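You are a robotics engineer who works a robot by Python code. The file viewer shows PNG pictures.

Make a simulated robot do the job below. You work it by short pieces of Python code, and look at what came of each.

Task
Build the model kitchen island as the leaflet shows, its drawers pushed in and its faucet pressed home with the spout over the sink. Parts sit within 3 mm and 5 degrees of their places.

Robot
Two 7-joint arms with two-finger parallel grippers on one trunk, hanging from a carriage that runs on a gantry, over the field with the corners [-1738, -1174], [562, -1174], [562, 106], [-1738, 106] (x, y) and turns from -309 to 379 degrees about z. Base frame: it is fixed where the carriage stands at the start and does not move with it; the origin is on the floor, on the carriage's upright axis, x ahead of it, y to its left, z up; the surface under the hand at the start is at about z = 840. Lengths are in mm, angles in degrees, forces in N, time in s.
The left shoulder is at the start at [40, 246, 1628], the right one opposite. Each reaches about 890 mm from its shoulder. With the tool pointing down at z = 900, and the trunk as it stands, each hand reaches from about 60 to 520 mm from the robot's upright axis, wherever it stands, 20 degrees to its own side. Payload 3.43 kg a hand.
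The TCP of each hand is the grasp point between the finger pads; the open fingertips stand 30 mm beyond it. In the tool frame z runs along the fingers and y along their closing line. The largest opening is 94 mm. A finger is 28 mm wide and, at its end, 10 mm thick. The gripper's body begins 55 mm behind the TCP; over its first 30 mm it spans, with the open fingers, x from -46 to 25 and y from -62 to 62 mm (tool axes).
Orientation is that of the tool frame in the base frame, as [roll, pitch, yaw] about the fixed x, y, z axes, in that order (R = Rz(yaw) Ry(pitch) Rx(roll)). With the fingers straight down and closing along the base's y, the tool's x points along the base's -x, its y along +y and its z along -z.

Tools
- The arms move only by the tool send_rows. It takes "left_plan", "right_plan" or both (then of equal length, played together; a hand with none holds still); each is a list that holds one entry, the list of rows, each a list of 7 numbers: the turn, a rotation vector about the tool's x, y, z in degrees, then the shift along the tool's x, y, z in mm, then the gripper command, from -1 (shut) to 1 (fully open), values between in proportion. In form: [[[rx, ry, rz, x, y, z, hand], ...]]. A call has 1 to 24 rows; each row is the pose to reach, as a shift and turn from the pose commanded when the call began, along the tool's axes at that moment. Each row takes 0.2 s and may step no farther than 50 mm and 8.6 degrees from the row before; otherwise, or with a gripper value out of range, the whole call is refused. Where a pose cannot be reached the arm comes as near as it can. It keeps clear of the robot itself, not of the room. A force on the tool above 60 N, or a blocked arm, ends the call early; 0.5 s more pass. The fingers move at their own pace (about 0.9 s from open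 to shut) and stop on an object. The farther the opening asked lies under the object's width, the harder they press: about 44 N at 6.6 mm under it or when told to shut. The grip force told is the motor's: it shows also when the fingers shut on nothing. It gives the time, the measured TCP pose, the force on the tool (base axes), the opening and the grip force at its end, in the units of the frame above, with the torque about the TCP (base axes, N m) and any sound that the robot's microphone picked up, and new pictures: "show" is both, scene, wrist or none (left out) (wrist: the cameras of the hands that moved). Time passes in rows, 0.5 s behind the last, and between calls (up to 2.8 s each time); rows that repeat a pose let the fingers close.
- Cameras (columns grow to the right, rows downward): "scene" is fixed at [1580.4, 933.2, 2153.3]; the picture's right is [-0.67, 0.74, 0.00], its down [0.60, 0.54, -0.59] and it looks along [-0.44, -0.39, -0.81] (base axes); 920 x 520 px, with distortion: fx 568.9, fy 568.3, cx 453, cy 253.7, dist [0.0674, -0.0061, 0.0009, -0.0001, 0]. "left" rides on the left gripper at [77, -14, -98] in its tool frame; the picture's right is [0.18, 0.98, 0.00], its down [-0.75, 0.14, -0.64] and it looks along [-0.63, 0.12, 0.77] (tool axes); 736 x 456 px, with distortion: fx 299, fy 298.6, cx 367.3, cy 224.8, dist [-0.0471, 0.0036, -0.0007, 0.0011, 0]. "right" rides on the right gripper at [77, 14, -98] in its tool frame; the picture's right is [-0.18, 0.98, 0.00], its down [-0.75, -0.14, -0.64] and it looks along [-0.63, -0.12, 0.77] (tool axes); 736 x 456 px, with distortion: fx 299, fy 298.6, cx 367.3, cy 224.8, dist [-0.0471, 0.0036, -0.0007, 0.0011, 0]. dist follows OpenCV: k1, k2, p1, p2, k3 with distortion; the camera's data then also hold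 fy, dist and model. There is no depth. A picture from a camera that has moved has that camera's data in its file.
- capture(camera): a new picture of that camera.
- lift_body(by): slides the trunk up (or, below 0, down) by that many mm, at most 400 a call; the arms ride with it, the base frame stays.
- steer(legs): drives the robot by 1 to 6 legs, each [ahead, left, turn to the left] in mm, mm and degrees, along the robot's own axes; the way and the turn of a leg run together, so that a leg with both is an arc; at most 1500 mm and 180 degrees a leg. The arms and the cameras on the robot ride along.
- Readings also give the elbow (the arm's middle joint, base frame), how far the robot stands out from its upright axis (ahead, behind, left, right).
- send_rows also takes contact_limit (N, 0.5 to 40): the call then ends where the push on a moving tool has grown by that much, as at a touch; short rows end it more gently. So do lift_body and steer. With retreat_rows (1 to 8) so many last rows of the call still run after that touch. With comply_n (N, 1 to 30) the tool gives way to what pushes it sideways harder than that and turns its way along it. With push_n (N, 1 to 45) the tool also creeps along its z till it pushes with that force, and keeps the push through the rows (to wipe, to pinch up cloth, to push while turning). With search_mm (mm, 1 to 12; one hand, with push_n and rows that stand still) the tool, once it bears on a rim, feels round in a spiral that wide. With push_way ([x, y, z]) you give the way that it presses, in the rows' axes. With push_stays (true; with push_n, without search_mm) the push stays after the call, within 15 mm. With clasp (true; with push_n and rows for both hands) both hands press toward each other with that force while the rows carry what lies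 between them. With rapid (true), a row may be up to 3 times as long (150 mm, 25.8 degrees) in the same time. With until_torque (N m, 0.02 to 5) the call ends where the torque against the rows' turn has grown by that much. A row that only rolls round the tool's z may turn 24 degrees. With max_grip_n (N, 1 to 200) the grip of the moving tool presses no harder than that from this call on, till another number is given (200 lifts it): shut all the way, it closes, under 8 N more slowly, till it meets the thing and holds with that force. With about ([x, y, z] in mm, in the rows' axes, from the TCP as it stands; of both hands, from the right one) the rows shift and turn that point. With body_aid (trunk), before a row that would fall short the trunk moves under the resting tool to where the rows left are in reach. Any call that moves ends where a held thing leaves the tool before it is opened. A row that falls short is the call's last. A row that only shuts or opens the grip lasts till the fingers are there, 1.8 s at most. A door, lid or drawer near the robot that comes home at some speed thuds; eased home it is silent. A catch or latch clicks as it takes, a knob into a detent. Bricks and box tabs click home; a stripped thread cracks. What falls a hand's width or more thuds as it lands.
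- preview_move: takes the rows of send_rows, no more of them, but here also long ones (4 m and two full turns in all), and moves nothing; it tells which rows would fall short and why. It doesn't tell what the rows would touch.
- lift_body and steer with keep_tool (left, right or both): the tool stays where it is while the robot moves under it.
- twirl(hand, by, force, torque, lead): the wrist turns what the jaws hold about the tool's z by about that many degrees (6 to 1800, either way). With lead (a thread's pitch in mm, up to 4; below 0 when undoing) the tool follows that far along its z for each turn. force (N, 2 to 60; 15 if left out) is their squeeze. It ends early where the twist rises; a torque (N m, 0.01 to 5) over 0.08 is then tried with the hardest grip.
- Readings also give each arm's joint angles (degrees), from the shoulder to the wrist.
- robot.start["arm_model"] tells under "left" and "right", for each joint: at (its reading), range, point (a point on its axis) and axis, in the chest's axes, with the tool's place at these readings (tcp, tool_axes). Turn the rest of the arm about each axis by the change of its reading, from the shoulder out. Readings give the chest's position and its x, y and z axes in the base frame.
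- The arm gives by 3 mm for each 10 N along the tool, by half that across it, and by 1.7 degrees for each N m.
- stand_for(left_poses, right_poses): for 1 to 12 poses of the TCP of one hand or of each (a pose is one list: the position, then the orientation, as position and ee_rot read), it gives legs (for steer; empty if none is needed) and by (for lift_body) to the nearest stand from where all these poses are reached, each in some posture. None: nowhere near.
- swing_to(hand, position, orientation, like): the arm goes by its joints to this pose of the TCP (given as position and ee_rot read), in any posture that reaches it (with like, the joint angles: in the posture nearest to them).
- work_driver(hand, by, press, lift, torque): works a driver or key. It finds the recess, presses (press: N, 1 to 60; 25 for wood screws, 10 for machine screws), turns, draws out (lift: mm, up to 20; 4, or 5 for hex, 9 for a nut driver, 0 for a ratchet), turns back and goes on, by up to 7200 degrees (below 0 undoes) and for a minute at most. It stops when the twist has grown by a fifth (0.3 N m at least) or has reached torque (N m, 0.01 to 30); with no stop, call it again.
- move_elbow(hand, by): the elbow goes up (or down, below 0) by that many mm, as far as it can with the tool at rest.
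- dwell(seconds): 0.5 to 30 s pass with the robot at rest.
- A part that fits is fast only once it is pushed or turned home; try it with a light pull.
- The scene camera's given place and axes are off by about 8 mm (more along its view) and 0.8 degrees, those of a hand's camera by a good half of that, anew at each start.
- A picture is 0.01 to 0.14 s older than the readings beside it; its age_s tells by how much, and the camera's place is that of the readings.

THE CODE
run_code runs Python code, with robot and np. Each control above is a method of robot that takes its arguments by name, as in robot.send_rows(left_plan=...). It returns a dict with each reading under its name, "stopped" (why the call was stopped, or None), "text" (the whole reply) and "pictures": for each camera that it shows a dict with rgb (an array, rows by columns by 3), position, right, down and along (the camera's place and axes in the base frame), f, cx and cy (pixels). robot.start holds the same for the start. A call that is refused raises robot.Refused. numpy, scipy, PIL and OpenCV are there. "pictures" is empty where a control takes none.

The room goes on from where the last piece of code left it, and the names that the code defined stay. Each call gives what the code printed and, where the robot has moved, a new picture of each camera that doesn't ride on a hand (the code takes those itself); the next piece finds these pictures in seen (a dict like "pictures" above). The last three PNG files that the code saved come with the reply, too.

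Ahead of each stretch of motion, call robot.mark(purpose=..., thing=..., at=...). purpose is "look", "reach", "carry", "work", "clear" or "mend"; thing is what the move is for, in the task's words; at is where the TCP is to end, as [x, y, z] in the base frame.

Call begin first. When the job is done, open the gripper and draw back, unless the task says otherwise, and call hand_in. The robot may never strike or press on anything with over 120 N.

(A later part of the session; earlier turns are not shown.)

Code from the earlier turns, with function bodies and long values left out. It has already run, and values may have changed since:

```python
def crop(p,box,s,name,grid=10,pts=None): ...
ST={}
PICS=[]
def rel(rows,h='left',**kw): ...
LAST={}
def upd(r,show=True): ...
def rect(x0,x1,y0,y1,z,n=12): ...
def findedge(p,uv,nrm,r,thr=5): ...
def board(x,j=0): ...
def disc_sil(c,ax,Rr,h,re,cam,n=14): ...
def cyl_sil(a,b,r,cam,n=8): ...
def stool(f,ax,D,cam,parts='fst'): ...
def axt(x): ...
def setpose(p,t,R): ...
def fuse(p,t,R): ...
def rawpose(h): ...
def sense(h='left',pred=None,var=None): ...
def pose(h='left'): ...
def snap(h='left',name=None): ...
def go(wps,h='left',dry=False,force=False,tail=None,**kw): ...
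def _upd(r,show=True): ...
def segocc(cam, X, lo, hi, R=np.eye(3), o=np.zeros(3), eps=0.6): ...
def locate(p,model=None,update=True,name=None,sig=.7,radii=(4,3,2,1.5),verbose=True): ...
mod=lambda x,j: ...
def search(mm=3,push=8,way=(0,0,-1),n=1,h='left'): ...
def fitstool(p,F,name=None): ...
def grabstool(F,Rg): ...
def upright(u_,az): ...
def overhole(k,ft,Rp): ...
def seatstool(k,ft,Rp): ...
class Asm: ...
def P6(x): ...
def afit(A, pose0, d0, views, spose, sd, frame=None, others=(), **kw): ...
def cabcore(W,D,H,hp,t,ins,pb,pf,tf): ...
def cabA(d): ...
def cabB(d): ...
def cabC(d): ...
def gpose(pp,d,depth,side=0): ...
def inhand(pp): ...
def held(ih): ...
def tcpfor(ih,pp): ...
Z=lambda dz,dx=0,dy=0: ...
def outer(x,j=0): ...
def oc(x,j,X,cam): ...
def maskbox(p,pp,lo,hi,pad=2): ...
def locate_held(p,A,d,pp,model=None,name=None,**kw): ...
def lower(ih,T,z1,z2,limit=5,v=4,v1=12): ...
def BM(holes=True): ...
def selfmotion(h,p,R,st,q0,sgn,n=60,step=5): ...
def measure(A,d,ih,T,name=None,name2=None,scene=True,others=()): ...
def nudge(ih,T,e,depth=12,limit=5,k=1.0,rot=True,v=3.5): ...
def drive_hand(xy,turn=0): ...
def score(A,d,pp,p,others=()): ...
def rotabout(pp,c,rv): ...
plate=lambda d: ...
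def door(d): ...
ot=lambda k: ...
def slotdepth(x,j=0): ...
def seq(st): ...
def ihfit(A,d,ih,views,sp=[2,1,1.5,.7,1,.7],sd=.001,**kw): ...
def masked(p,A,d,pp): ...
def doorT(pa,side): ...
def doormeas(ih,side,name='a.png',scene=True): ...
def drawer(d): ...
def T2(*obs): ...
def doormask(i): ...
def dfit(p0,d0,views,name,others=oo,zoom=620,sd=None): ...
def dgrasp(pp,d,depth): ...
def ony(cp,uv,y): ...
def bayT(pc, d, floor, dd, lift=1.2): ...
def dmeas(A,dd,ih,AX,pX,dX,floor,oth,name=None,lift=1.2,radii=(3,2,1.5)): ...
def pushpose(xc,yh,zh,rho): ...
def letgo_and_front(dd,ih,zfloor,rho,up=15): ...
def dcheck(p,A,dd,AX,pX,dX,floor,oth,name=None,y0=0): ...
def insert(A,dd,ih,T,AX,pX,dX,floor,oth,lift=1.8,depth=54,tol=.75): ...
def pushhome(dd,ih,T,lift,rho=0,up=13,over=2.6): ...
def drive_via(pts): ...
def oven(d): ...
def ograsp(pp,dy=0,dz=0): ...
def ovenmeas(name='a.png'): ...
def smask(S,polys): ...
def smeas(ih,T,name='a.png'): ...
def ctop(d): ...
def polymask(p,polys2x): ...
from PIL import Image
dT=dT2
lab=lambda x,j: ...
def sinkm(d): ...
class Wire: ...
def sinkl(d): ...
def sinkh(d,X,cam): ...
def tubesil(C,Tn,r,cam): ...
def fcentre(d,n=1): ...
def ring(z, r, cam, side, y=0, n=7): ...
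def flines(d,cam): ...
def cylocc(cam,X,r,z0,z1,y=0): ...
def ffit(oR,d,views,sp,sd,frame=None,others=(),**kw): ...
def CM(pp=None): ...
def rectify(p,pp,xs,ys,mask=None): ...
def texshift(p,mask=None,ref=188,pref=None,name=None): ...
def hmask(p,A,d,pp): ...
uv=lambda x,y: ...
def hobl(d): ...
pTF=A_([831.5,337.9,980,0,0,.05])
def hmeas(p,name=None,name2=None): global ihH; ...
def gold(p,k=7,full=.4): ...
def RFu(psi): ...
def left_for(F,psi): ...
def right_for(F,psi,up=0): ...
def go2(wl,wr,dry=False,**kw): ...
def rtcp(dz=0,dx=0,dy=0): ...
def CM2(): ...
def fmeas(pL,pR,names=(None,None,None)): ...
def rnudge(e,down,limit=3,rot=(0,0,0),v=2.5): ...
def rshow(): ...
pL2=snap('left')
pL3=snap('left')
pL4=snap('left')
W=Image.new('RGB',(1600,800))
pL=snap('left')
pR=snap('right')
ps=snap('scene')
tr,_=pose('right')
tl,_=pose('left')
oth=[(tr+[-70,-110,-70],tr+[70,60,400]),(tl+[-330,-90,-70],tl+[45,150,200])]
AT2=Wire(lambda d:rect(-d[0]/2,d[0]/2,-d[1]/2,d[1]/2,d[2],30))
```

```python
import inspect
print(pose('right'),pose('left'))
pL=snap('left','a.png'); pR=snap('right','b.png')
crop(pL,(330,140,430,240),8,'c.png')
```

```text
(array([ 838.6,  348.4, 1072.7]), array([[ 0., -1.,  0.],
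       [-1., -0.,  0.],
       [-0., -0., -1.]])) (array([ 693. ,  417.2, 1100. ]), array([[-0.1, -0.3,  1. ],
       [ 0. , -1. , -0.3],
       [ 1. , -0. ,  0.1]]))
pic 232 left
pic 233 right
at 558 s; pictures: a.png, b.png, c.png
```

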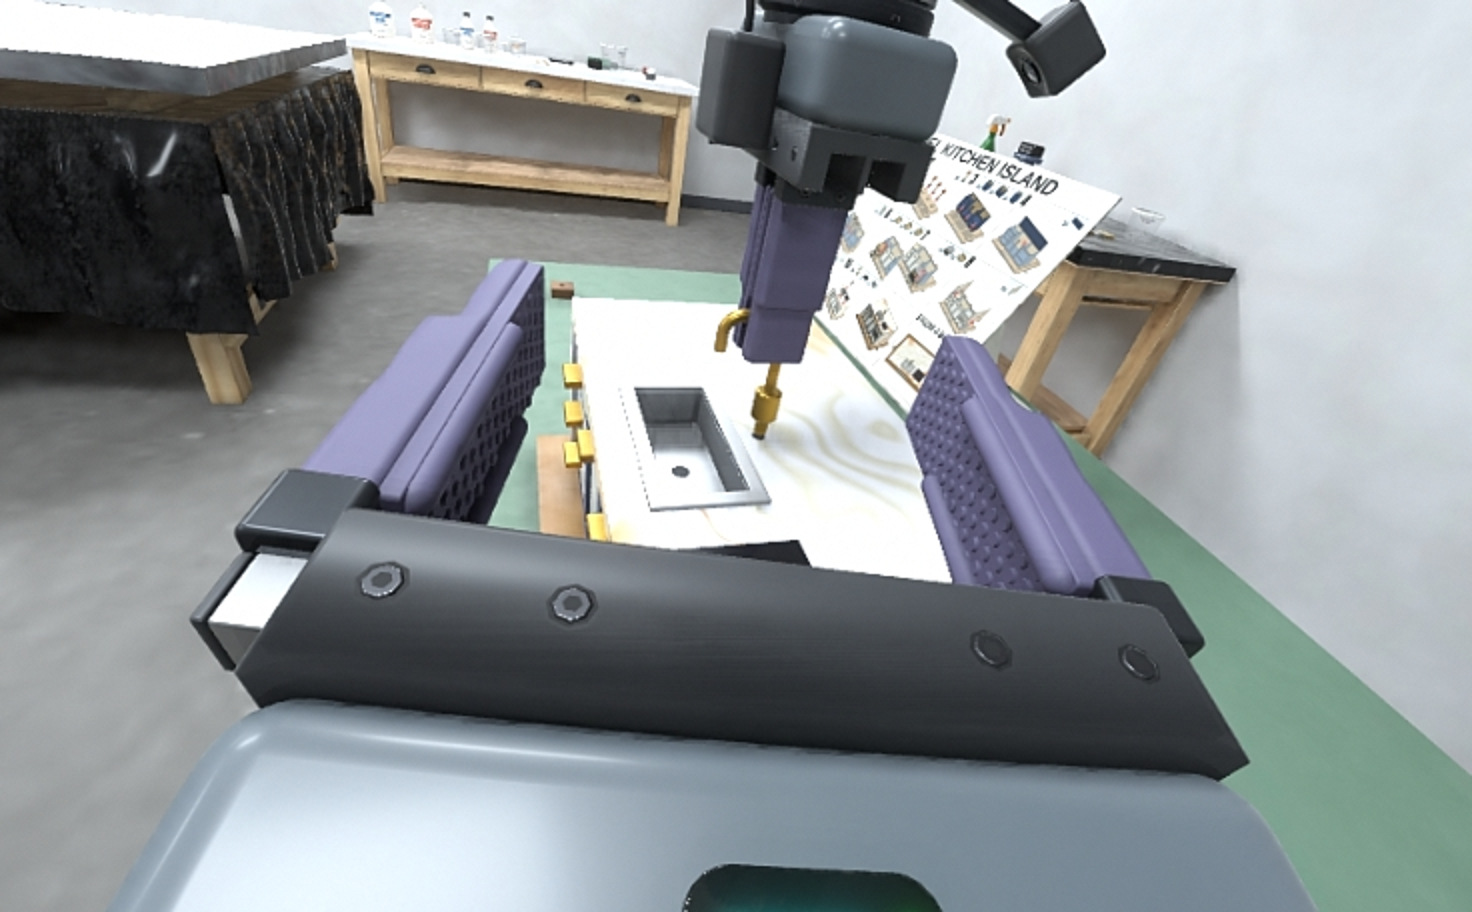

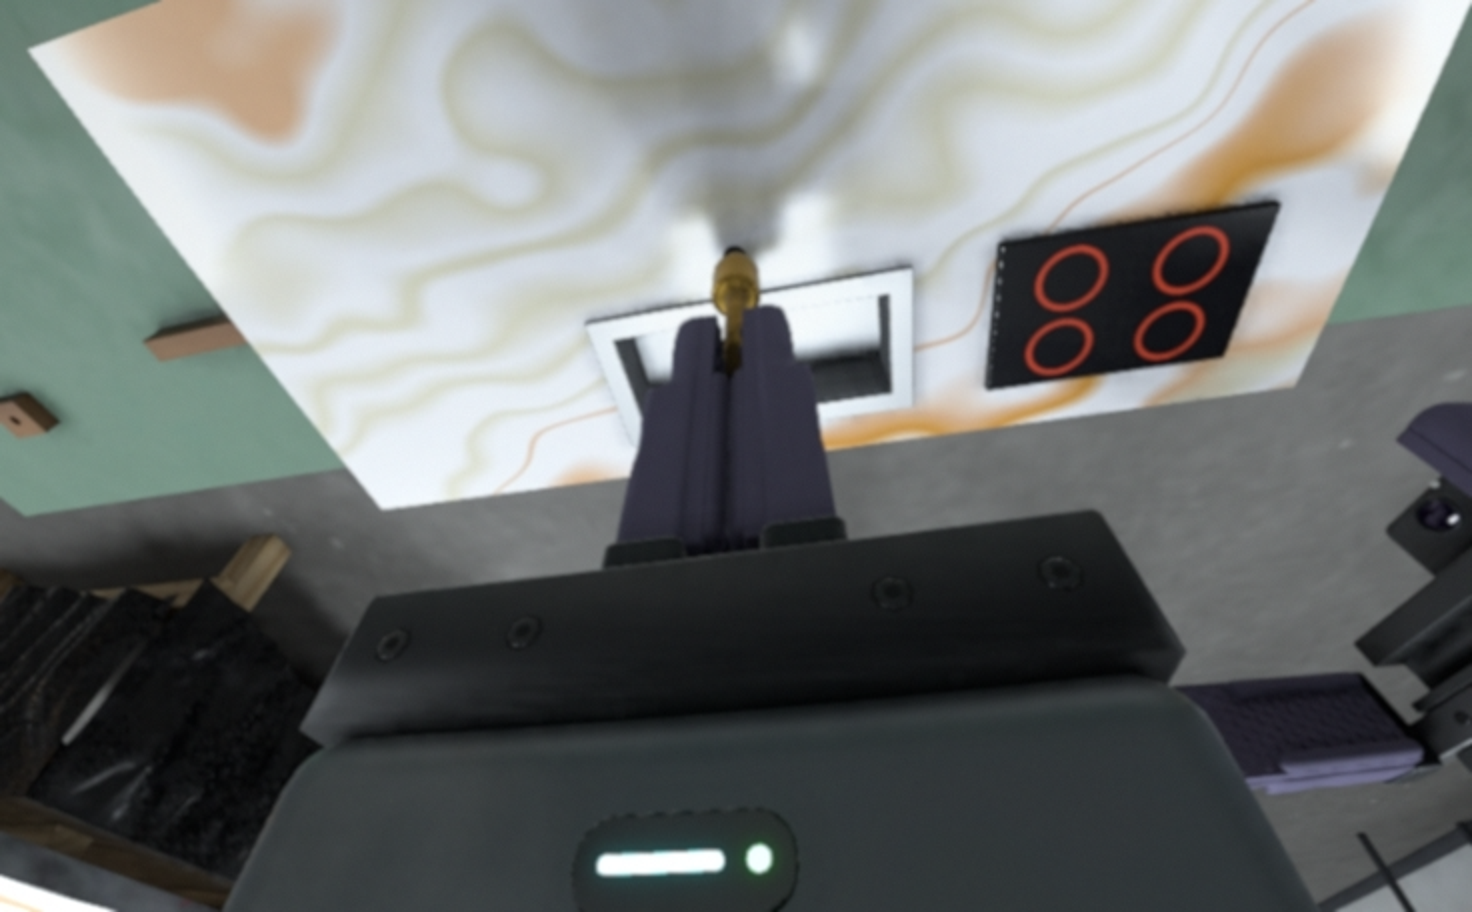

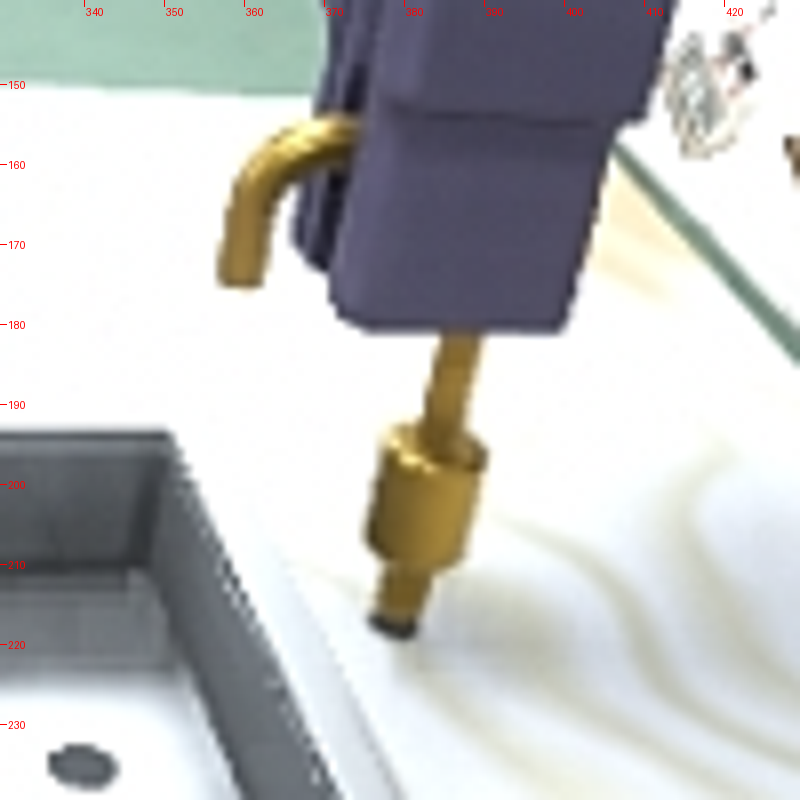

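```python
print(ST['right_position'],ST['right_ee_rot'])
f,e=fmeas(pL,pR,names=(None,None,'c.png'))
crop(pR,(340,105,400,175),12,'b.png')
```

```text
[839.2, 349.3, 1072.1] [-179.7, 0.5, -89.6]
fit [-1.41, 0.43, 2.3, -0.01, -0.01, 0.03]
sd  [0.48, 0.27, 0.42, 0.06, 0.05, 0.06]
views [(112, 0.35, [-0.0, 0.0, 0.0])]
fit [-0.16, -0.2, -0.01, -0.04, -0.03, 0.02]
sd  [0.14, 0.16, 0.06, 0.06, 0.03, 0.05]
views [(103, 0.14, [-0.0, -0.0, -0.0])]
kin+loc [-1.72, -1.91, 14.47]
fit [0.28, 2.22, -0.79, -0.61, 0.15, -0.04, 3.07, 9.92, 6.27, 15.65, 2.54, 55.5, 29.77, 13.28, 9.39, 37.86]
sd  [0.11, 0.13, 0.17, 0.27, 0.34, 0.37, 0.2, 0.0, 0.09, 0.0, 0.1, 0.0, 0.0, 0.0, 0.0, 0.0]
views [(65, 0.15, [0.0, 0.0, 0.0]), (13, 0.32, [-0.0, -0.0, -0.0])]
shoulder-hole [-1.44, 0.32, 13.68] tip [-1.35, 0.32, 3.68] rot [-0.01, -0.52, 0.33]
at 558 s; pictures: c.png, b.png
```

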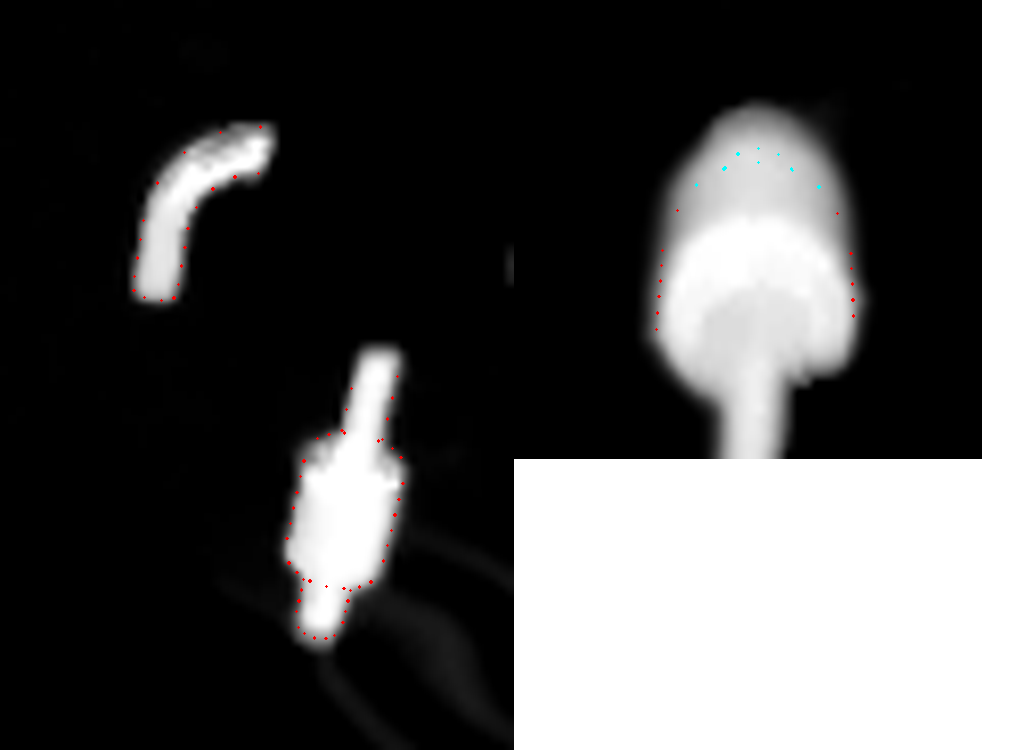

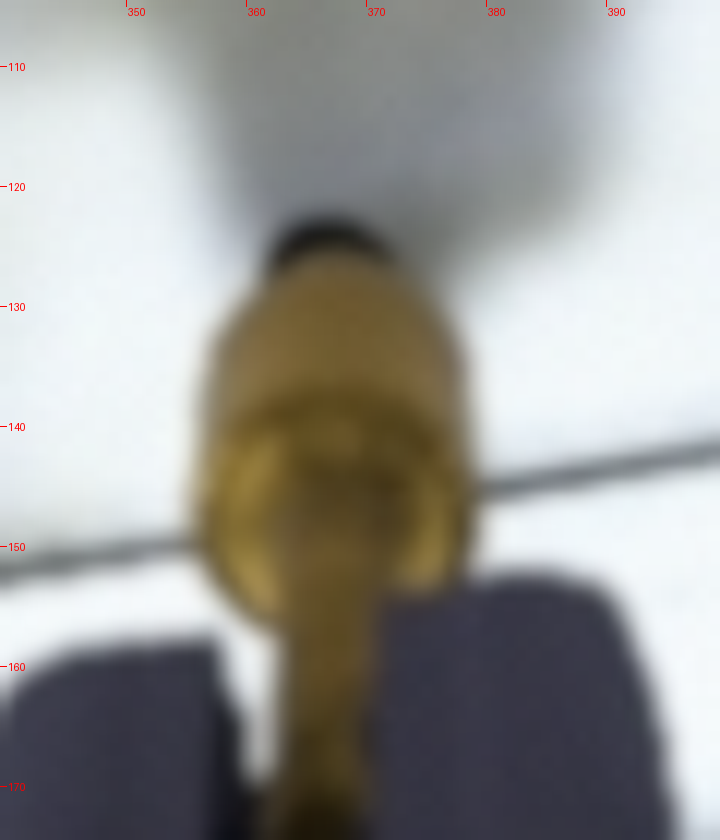

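```python
robot.mark(purpose='mend',thing='faucet',at=[840.4,349.8,1060])
r=rnudge([-1.2,-0.3],11); print(r['stopped']); rshow()
pL=snap('left'); pR=snap('right'); crop(pL,(330,140,430,240),8,'c.png'); crop(pR,(330,95,410,175),10,'b.png')
```

```text
t 559.7 stopped: stopped in row 6 (right hand): the force on the tool changed by as much as was asked; the commanded pose now lies on the row's line, as far along as the tool got | L [691.8, 417.5, 1100.3] [-10.1, -84.8, 174.5] F [0.0, -0.5, 0.7] w 93.8 0.0 q [18.1, 43.5, -101.6, 76.0, 58.8, 39.3, -125.9] elb [338.7, 518.2, 1361.9]
   est [ 842.1  350.3 1068.8] err [2.1 1.3 7.1] [-0.2  0.4  0. ] T [-0.01, 0.0, 0.0]
   R [ 842.1  350.3 1068.8] F [0.8, -0.3, 0.5] w 4.8 []
stopped in row 6 (right hand): the force on the tool changed by as much as was asked; the commanded pose now lies on the row's line, as far along as the tool got
   R [842.3, 350.5, 1069.0] [-179.7, 0.4, -89.6] F [0.8, -0.3, 0.5] mean [0.03, -0.04, 0.33] T [-0.01, 0.0, 0.0] w 4.8 []
pic 234 left
pic 235 right
at 560 s; pictures: scene, c.png, b.png
```

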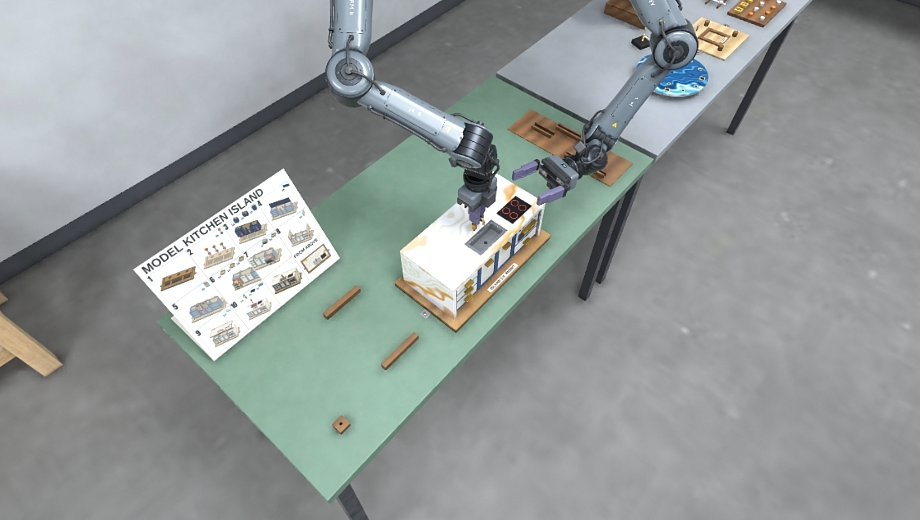

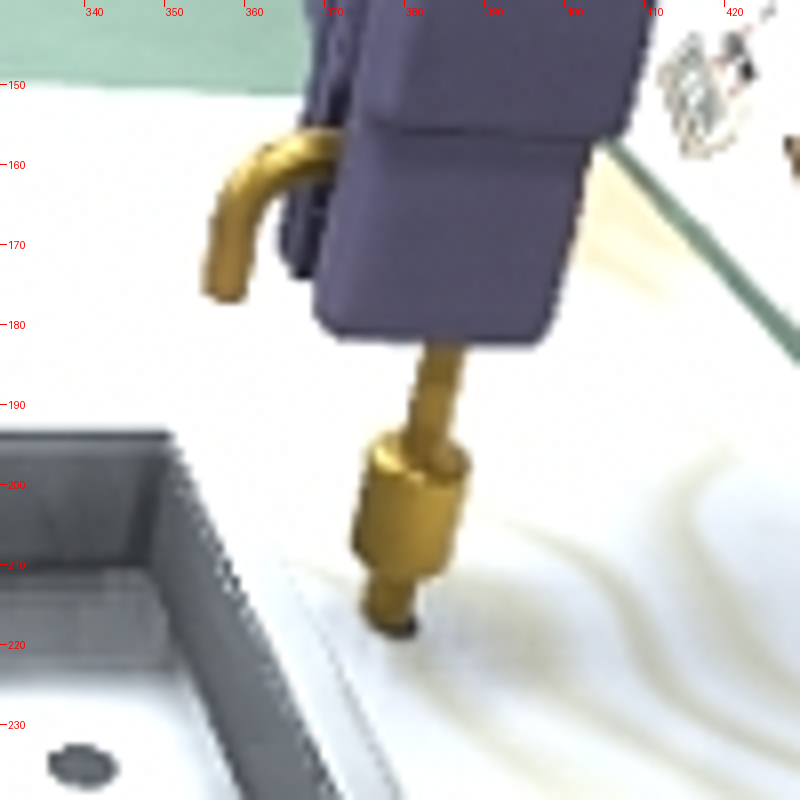

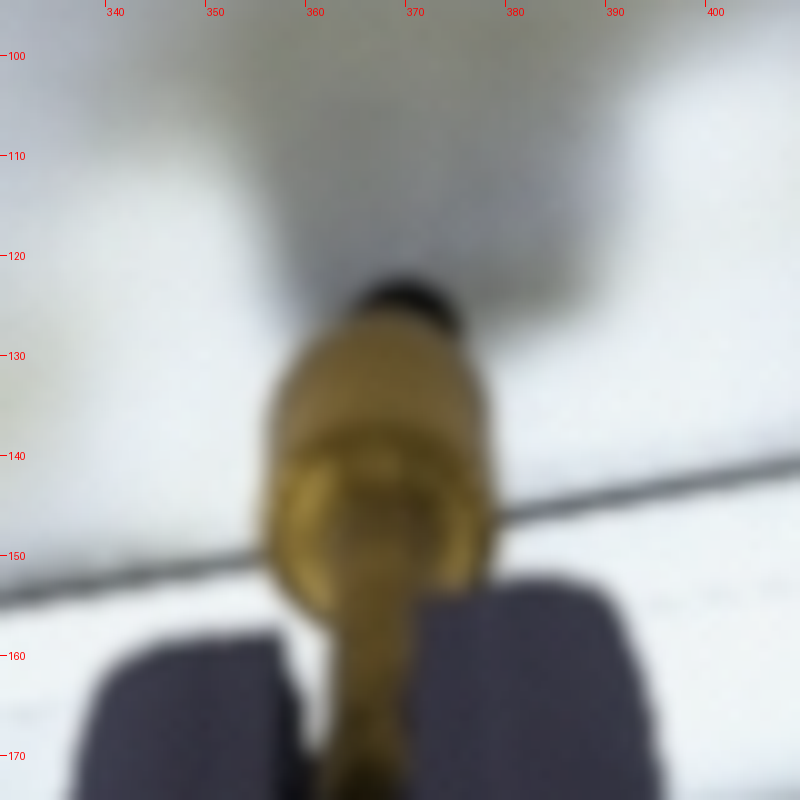

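```python
f,e=fmeas(pL,pR,names=(None,None,'c.png'))
print(LAST['r']['text'])
```

```text
fit [-0.96, 0.86, 2.67, -0.02, 0.03, 0.02]
sd  [0.49, 0.29, 0.45, 0.06, 0.06, 0.06]
views [(106, 0.24, [-0.0, 0.0, 0.0])]
fit [-0.45, -0.59, -1.17, -0.02, 0.08, 0.01]
sd  [0.12, 0.11, 0.06, 0.05, 0.03, 0.04]
views [(105, 0.12, [-0.0, -0.0, -0.0])]
kin+loc [1.63, 0.12, 11.76]
fit [-0.17, 0.22, -1.96, -0.37, 0.16, -0.01, 3.16, 9.92, 6.1, 15.65, 2.55, 55.5, 29.77, 13.28, 9.39, 37.86]
sd  [0.1, 0.11, 0.17, 0.24, 0.34, 0.37, 0.17, 0.0, 0.08, 0.0, 0.11, 0.0, 0.0, 0.0, 0.0, 0.0]
views [(63, 0.15, [-0.0, -0.0, -0.0]), (23, 0.35, [0.0, 0.0, -0.0])]
shoulder-hole [1.46, 0.34, 9.8] tip [1.49, 0.35, -0.2] rot [0.04, -0.2, 0.38]
clock: 559.7
left_position: [691.8, 417.5, 1100.3]
left_ee_rot: [-10.1, -84.8, 174.5]
left_contact_force: [0.0, -0.5, 0.7]
left_ft_torque: [-0.02, -0.02, -0.02]
left_gripper_width: 93.8
left_grip_force: 0.0
left_joint angles: [18.1, 43.5, -101.6, 76.0, 58.8, 39.3, -125.9]
left_elbow: [338.7, 518.2, 1361.9]
right_position: [842.3, 350.5, 1069.0]
right_ee_rot: [-179.7, 0.4, -89.6]
right_contact_force: [0.8, -0.3, 0.5]
right_ft_torque: [-0.01, 0.0, 0.0]
right_gripper_width: 4.8
right_grip_force: 44.1
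right_joint angles: [55.4, 9.6, -94.8, 77.8, -70.6, -31.3, 105.6]
right_elbow: [973.7, 106.7, 1422.7]
right joints allow a turn about the tool's z of: [80.0, -310.0]
trunk travel left (down, up): [-770.0, 11.0]
robot x, y, heading: [550.9, 100.4, 41.8]
stands out: [481.0, 94.0, 532.0, 341.0]
chest position: [554.5, 99.9, 1616.5]
chest axes: [[0.7454, 0.6667, 0.0], [-0.6667, 0.7454, 0.0], [0.0, 0.0, 1.0]]
stopped in row 6 (right hand): the force on the tool changed by as much as was asked; the commanded pose now lies on the row's line, as far along as the tool got
at 560 s; pictures: c.png
```

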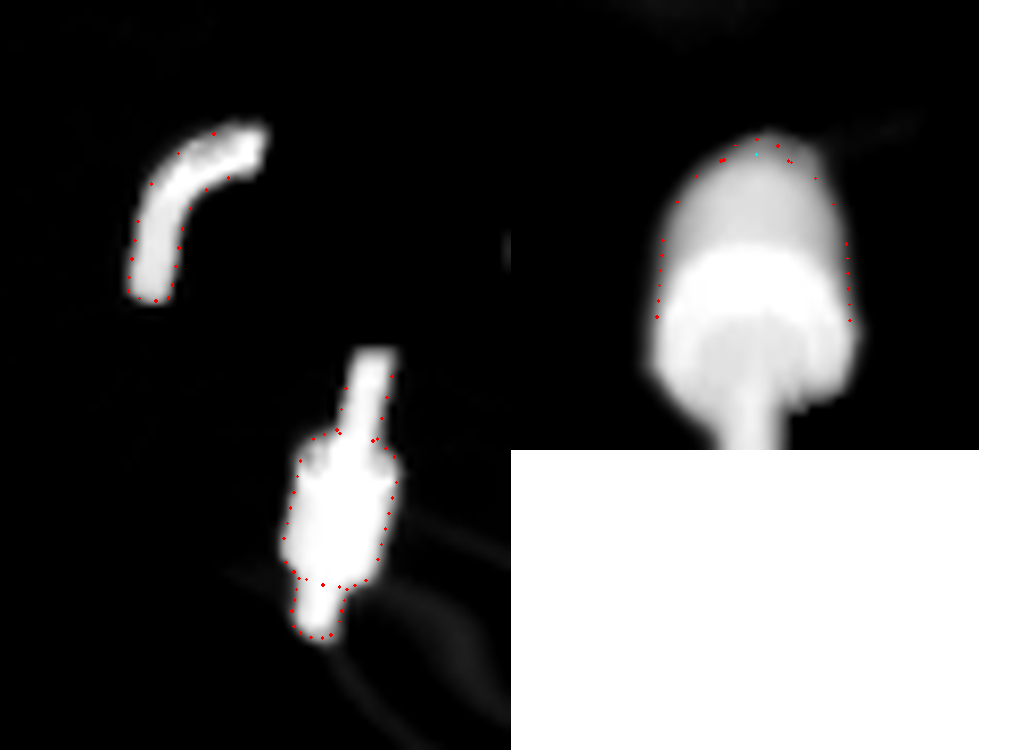

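```python
rows=[[0,0,0,.2,.7,-.7,-1],[0,0,0,.45,1.4,-.7,-1],[0,0,0,.45,1.4,-.4,-1]]+[[0,0,0,.45,1.4,z,-1] for z in np.linspace(.1,8.5,17)]
r=rel(rows,h='right',contact_limit=3); print(r['stopped']); rshow()
pL=snap('left'); pR=snap('right'); crop(pL,(330,140,430,240),8,'c.png'); crop(pR,(330,95,410,175),10,'b.png')
```

```text
t 564.0 stopped: None | L [691.7, 417.5, 1100.3] [-10.2, -84.8, 174.5] F [0.1, 0.3, -0.2] w 93.8 0.2 q [18.1, 43.5, -101.6, 76.0, 58.8, 39.3, -125.9] elb [338.7, 518.2, 1361.9]
   T [-0.01, 0.01, -0.04]
None
   R [841.1, 350.1, 1060.7] [-179.8, 0.4, -89.6] F [0.0, 0.3, 0.4] mean [0.03, -0.04, 0.33] T [-0.01, 0.01, -0.04] w 4.8 []
pic 236 left
pic 237 right
at 564 s; pictures: scene, c.png, b.png
```

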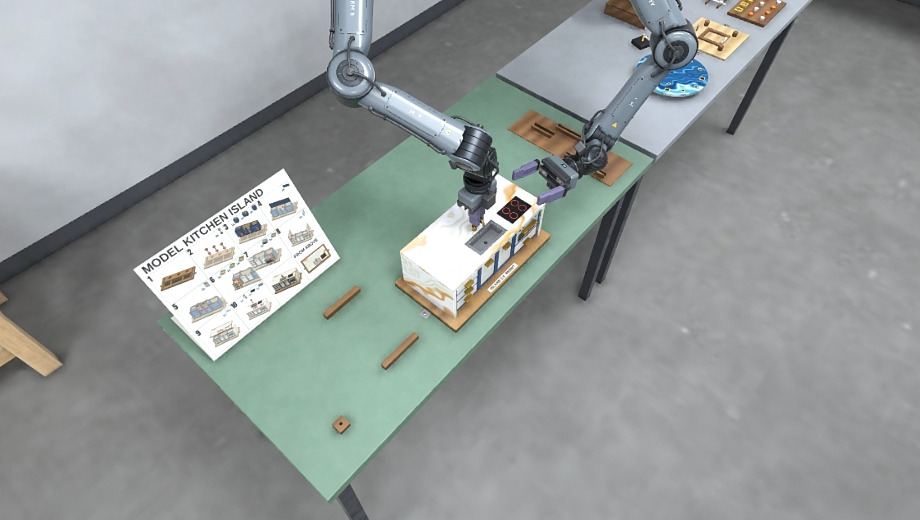

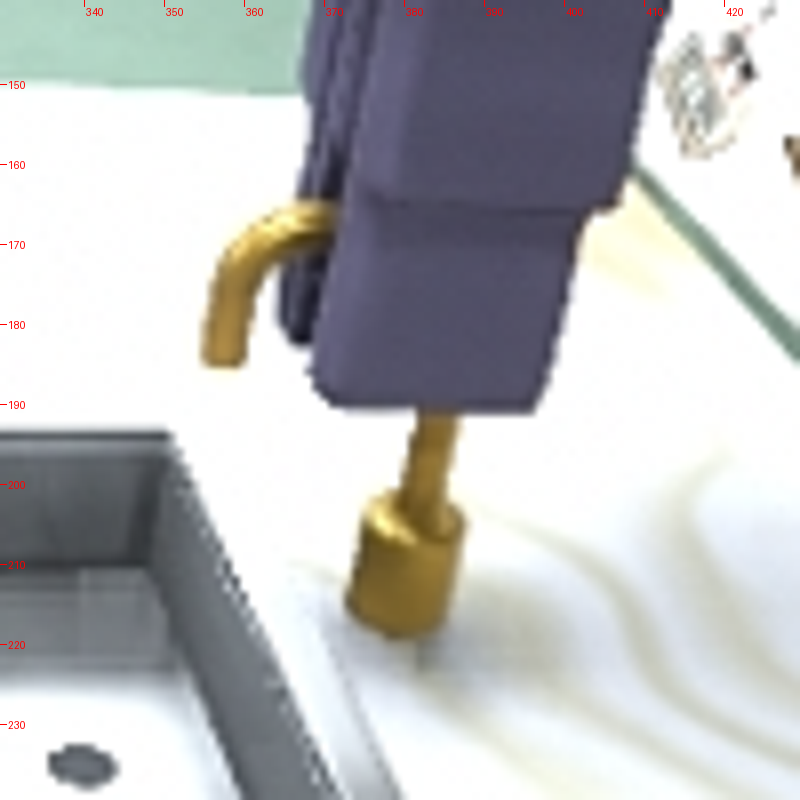

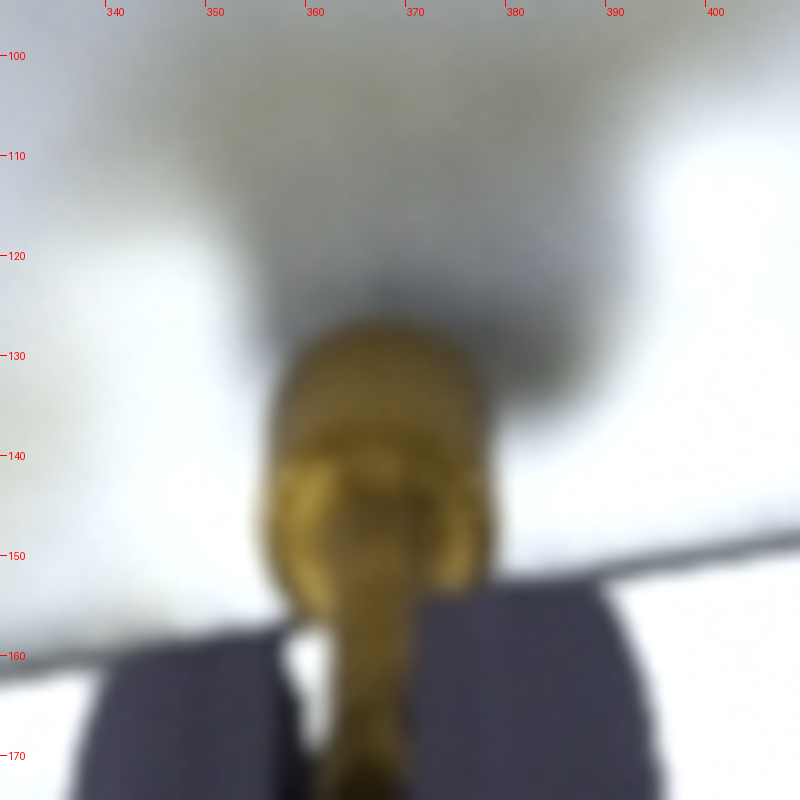

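```python
robot.mark(purpose='work',thing='faucet',at=[840.8,350.1,1059.5])
r=robot.send_rows(right_plan=[[[0,0,0,0,0,0,-1]]*7],push_n=22); upd(r); rshow(); print(r['text'].split('chest axes')[1])
pL=snap('left'); pR=snap('right'); crop(pL,(330,140,430,240),8,'c.png'); crop(pR,(330,95,410,175),10,'b.png')
```

```text
t 565.5 stopped: None | L [692.3, 417.1, 1100.2] [-9.8, -84.7, 174.6] F [-0.5, 0.7, 0.3] w 93.8 0.1 q [18.1, 43.5, -101.6, 76.0, 58.8, 39.4, -125.9] elb [338.7, 518.2, 1361.9]
    left_mean force : [-0.2, 0.13, -0.33]
    heard : snap
   R [839.7, 350.7, 1060.0] [-179.9, 0.4, -89.7] F [-3.1, -6.1, 22.7] mean [-1.66, -6.06, 19.66] T [-0.27, 0.12, -0.03] w 4.8 ['heard: snap']
: [[0.7454, 0.6666, 0.0001], [-0.6666, 0.7454, -0.0005], [-0.0005, 0.0003, 1.0]]
heard: snap
pic 238 left
pic 239 right
at 566 s; pictures: scene, c.png, b.png
```

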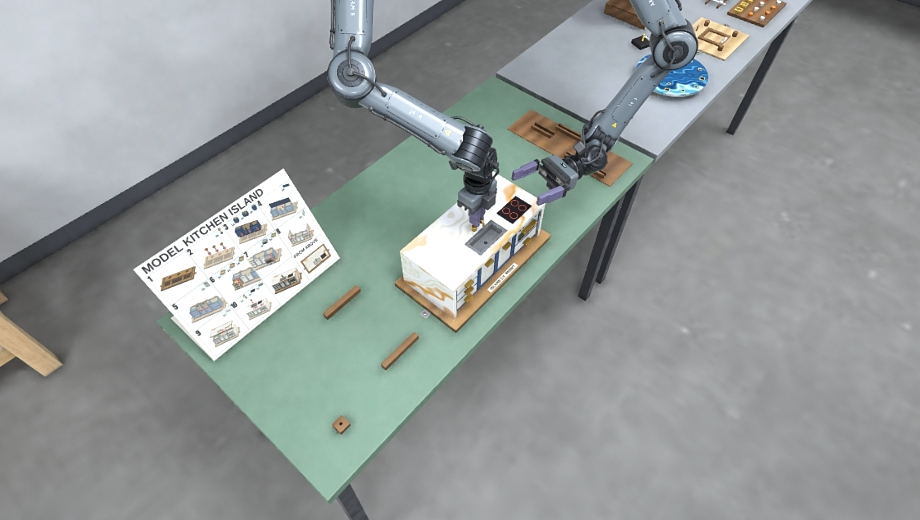

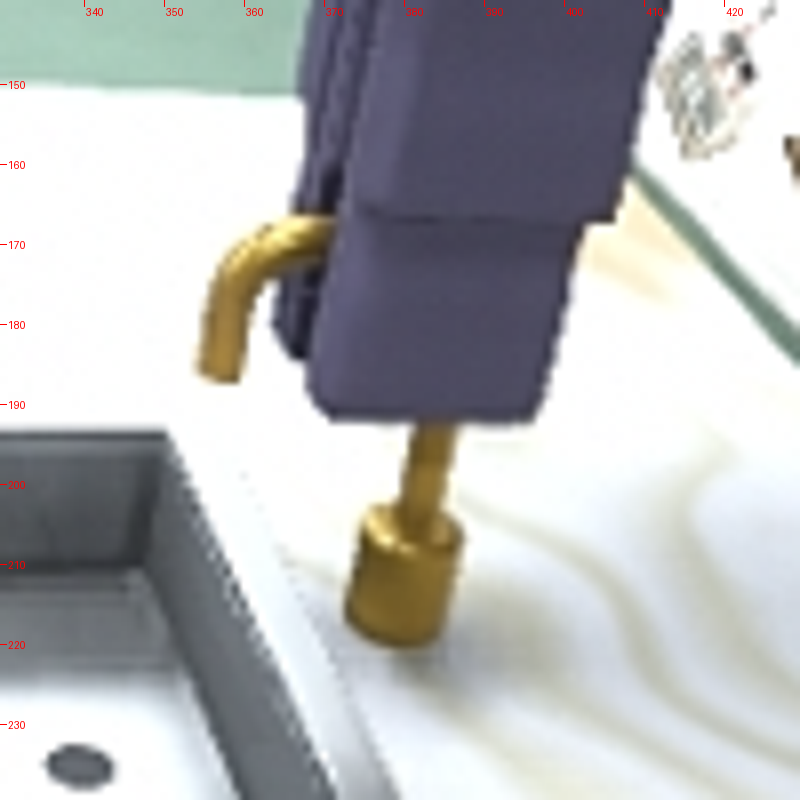

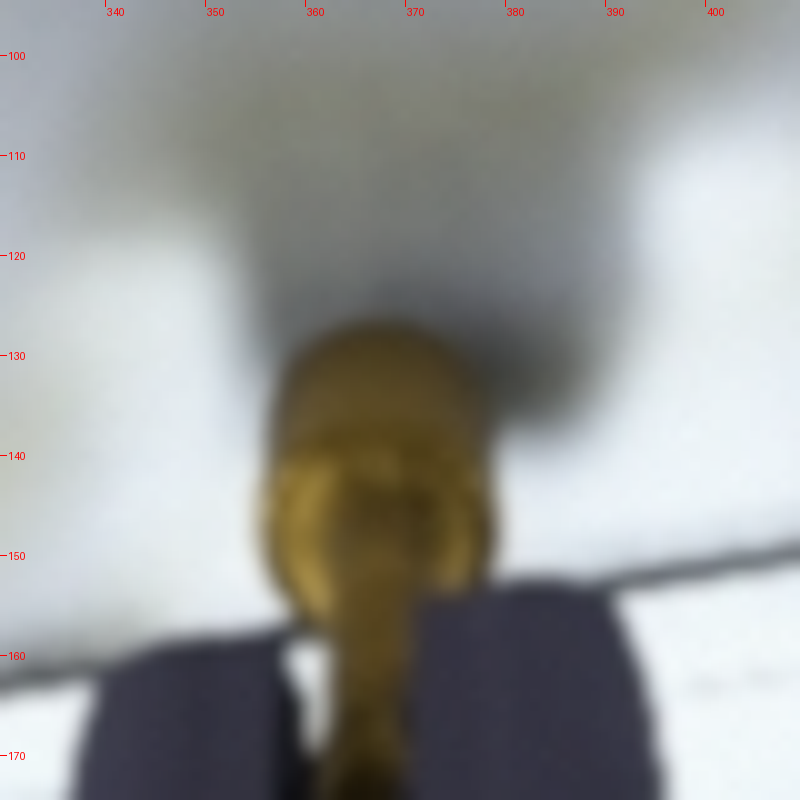

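```python
rows=[[0,0,0,0,0,-z,-1] for z in (1.5,3,4.5,5.5,6.1)]+[[0,0,0,0,0,-6.1,-1]]*2
r=rel(rows,h='right'); rshow()
```

```text
t 567.0 stopped: None | L [691.7, 417.3, 1100.5] [-9.9, -84.8, 174.6] F [1.2, -0.6, -0.4] w 93.8 0.1 q [18.1, 43.6, -101.6, 76.1, 58.7, 39.3, -126.0] elb [334.3, 519.2, 1361.8]
    left_mean force : [0.17, 0.12, 0.07]
   T [0.0, 0.1, 0.01]
   R [839.9, 350.7, 1060.0] [-179.8, 0.4, -89.7] F [-1.7, -2.7, 5.8] mean [-2.0, -2.52, 6.06] T [0.0, 0.1, 0.01] w 4.8 []
at 567 s; pictures: scene
```

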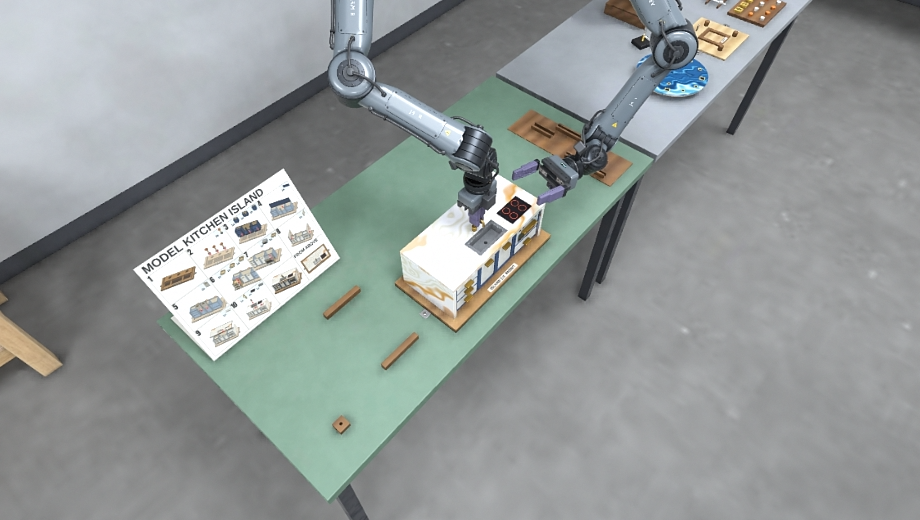

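```python
rows=[[0,0,0,.1,.15,-.8,-1],[0,0,0,.2,.3,-1.6,-1]]+[[0,0,0,.2,.3,-1.6,-1]]*3
r=rel(rows,h='right'); rshow()
```

```text
t 568.1 stopped: None | L [691.8, 417.6, 1100.5] [-10.1, -84.7, 174.6] F [-0.5, 0.6, -1.0] w 93.8 0.0 q [18.1, 43.6, -101.6, 76.1, 58.7, 39.3, -126.0] elb [334.3, 519.2, 1361.8]
    left_mean force : [0.11, -0.27, -0.19]
   T [0.01, 0.07, 0.01]
   R [839.8, 350.6, 1060.0] [-179.8, 0.4, -89.8] F [0.1, -0.3, -0.5] mean [0.05, -0.5, -0.22] T [0.01, 0.07, 0.01] w 4.8 []
at 568 s; pictures: scene
```

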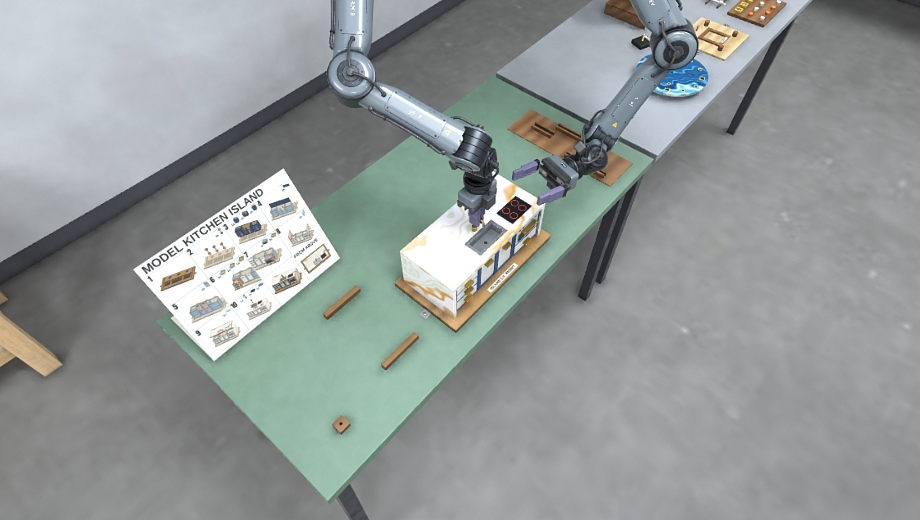

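```python
rows=[[0,0,0,0,0,-z,-1] for z in (.15,.3,.42,.42,.42,.42)]
r=rel(rows,h='right'); rshow()
pL=snap('left'); crop(pL,(330,140,430,240),8,'c.png')
```

```text
t 569.4 stopped: None | L [691.8, 417.5, 1100.4] [-10.0, -84.7, 174.6] F [0.0, 0.1, 0.0] w 93.8 0.0 q [18.1, 43.5, -101.6, 76.1, 58.8, 39.3, -125.9] elb [339.4, 519.1, 1360.0]
    left_mean force : [0.04, 0.2, 0.07]
    heard : pop
   T [-0.02, 0.01, -0.01]
   R [839.5, 348.9, 1061.0] [-179.7, 0.4, -89.8] F [-0.1, -0.3, 0.0] mean [-0.08, -0.05, -0.03] T [-0.02, 0.01, -0.01] w 4.8 ['heard: pop']
pic 240 left
at 569 s; pictures: scene, c.png
```

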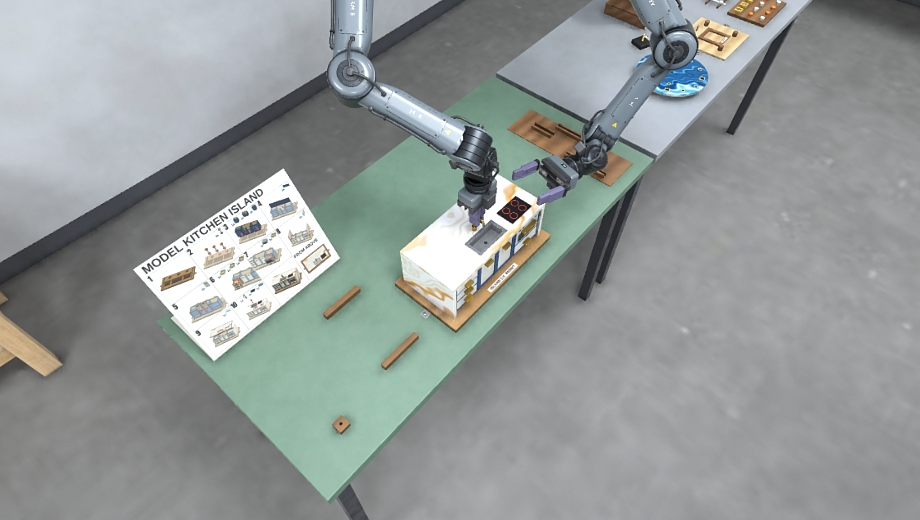

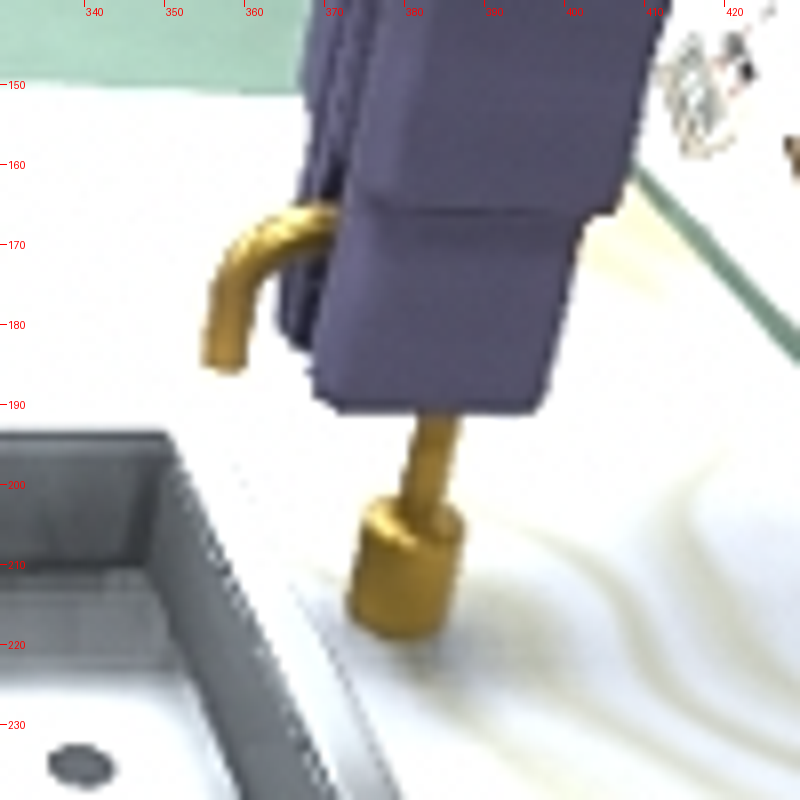

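```python
pR=snap('right')
import cv2
def shift(a,b,box):
    A=cv2.cvtColor(a['rgb'],cv2.COLOR_RGB2GRAY).astype(np.float32); B=cv2.cvtColor(b['rgb'],cv2.COLOR_RGB2GRAY).astype(np.float32)
    A=cv2.GaussianBlur(A,(0,0),.8);B=cv2.GaussianBlur(B,(0,0),.8)
    T=A[box[1]:box[3],box[0]:box[2]]; W=np.array([[1,0,box[0]],[0,1,box[1]]],np.float32)
    cc,W=cv2.findTransformECC(T,B,W,cv2.MOTION_TRANSLATION,(3,100,1e-6),None,1)
    return np.round([W[0,2]-box[0],W[1,2]-box[1]],2).tolist()
for i in (233,235,237,241):
    print(i,'vs239 R: cooktop',shift(PICS[239],PICS[i],(490,95,645,200)),'sinkR',shift(PICS[239],PICS[i],(420,125,470,215)),'sinkL',shift(PICS[239],PICS[i],(285,150,325,200)),'collar',shift(PICS[239],PICS[i],(352,132,384,160)))
for i in (232,234,236,240):
    print(i,'vs238 L: sink',shift(PICS[238],PICS[i],(305,188,362,258)),'spout',shift(PICS[238],PICS[i],(350,162,363,192)) if i>234 else '','collar',shift(PICS[238],PICS[i],(370,198,391,224)) if i>234 else '','finger',shift(PICS[238],PICS[i],(365,140,415,196)),'far',shift(PICS[238],PICS[i],(180,20,340,110)))
```

```text
pic 241 right
233 vs239 R: cooktop [-10.140000343322754, -9.420000076293945] sinkR [-4.159999847412109, -9.359999656677246] sinkL [2.009999990463257, -9.34000015258789] collar [-0.46000000834465027, -0.05999999865889549]
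235 vs239 R: cooktop [-4.46999979019165, -9.020000457763672] sinkR [-0.4000000059604645, -8.930000305175781] sinkL [3.819999933242798, -8.920000076293945] collar [-0.46000000834465027, -0.1899999976158142]
237 vs239 R: cooktop [-0.17000000178813934, -1.7000000476837158] sinkR [0.30000001192092896, -1.4700000286102295] sinkL [0.8799999952316284, -1.2899999618530273] collar [-0.05000000074505806, -0.6800000071525574]
241 vs239 R: cooktop [-0.23999999463558197, -1.0700000524520874] sinkR [0.05999999865889549, -0.9900000095367432] sinkL [0.6100000143051147, -0.9200000166893005] collar [0.009999999776482582, -0.44999998807907104]
232 vs238 L: sink [0.3700000047683716, -0.009999999776482582] spout  collar  finger [3.2300000190734863, -11.479999542236328] far [0.07999999821186066, -0.07000000029802322]
234 vs238 L: sink [0.36000001430511475, -0.03999999910593033] spout  collar  finger [0.9800000190734863, -10.020000457763672] far [0.05999999865889549, -0.09000000357627869]
236 vs238 L: sink [0.3400000035762787, -0.11999999731779099] spout [0.46000000834465027, -1.559999942779541] collar [0.2199999988079071, -1.1799999475479126] finger [0.33000001311302185, -1.350000023841858] far [0.10999999940395355, -0.11999999731779099]
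240 vs238 L: sink [0.23000000417232513, -0.07999999821186066] spout [0.5600000023841858, -1.2400000095367432] collar [0.2199999988079071, -0.8100000023841858] finger [0.3400000035762787, -1.0] far [0.05999999865889549, -0.07000000029802322]
at 569 s; pictures: none, as the robot has not moved
```

```python
robot.mark(purpose='mend',thing='faucet',at=[840.3,349.8,1060.5])
zs=[-2,-6,-10,-11.5,-11.5,-11,-10.3,-9.6,-8.9,-8.2,-7.4,-6.2,-4.8,-3.4,-2.2,-1.3,-.6,-.2]
r=rel([[0,0,0,0,0,z,-1] for z in zs],h='right',contact_limit=3); print(r['stopped']); rshow()
pL=snap('left'); pR=snap('right'); crop(pL,(330,140,430,240),8,'c.png'); crop(pR,(330,95,410,175),10,'b.png')
def dl(p): print('L vs pressed: collar',shift(PICS[238],p,(370,198,391,224)),'finger',shift(PICS[238],p,(365,140,415,196)),'sink',shift(PICS[238],p,(305,188,362,258)),'far',shift(PICS[238],p,(180,20,340,110)))
try: dl(pL)
except Exception as e: print(e)
```

```text
t 573.2 stopped: None | L [691.8, 417.6, 1100.4] [-10.1, -84.7, 174.6] F [0.0, -0.3, -0.2] w 93.8 0.0 q [18.1, 43.5, -101.6, 76.0, 58.8, 39.3, -125.9] elb [339.4, 519.1, 1360.0]
   T [-0.05, 0.01, -0.02]
None
   R [839.8, 349.1, 1060.8] [-179.7, 0.4, -89.8] F [0.5, -0.4, 1.7] mean [-0.08, -0.05, -0.03] T [-0.05, 0.01, -0.02] w 4.8 []
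pic 242 left
pic 243 right
L vs pressed: collar [0.10999999940395355, -1.059999942779541] finger [0.14000000059604645, -1.0199999809265137] sink [0.25999999046325684, -0.12999999523162842] far [0.12999999523162842, -0.07000000029802322]
at 573 s; pictures: scene, c.png, b.png
```

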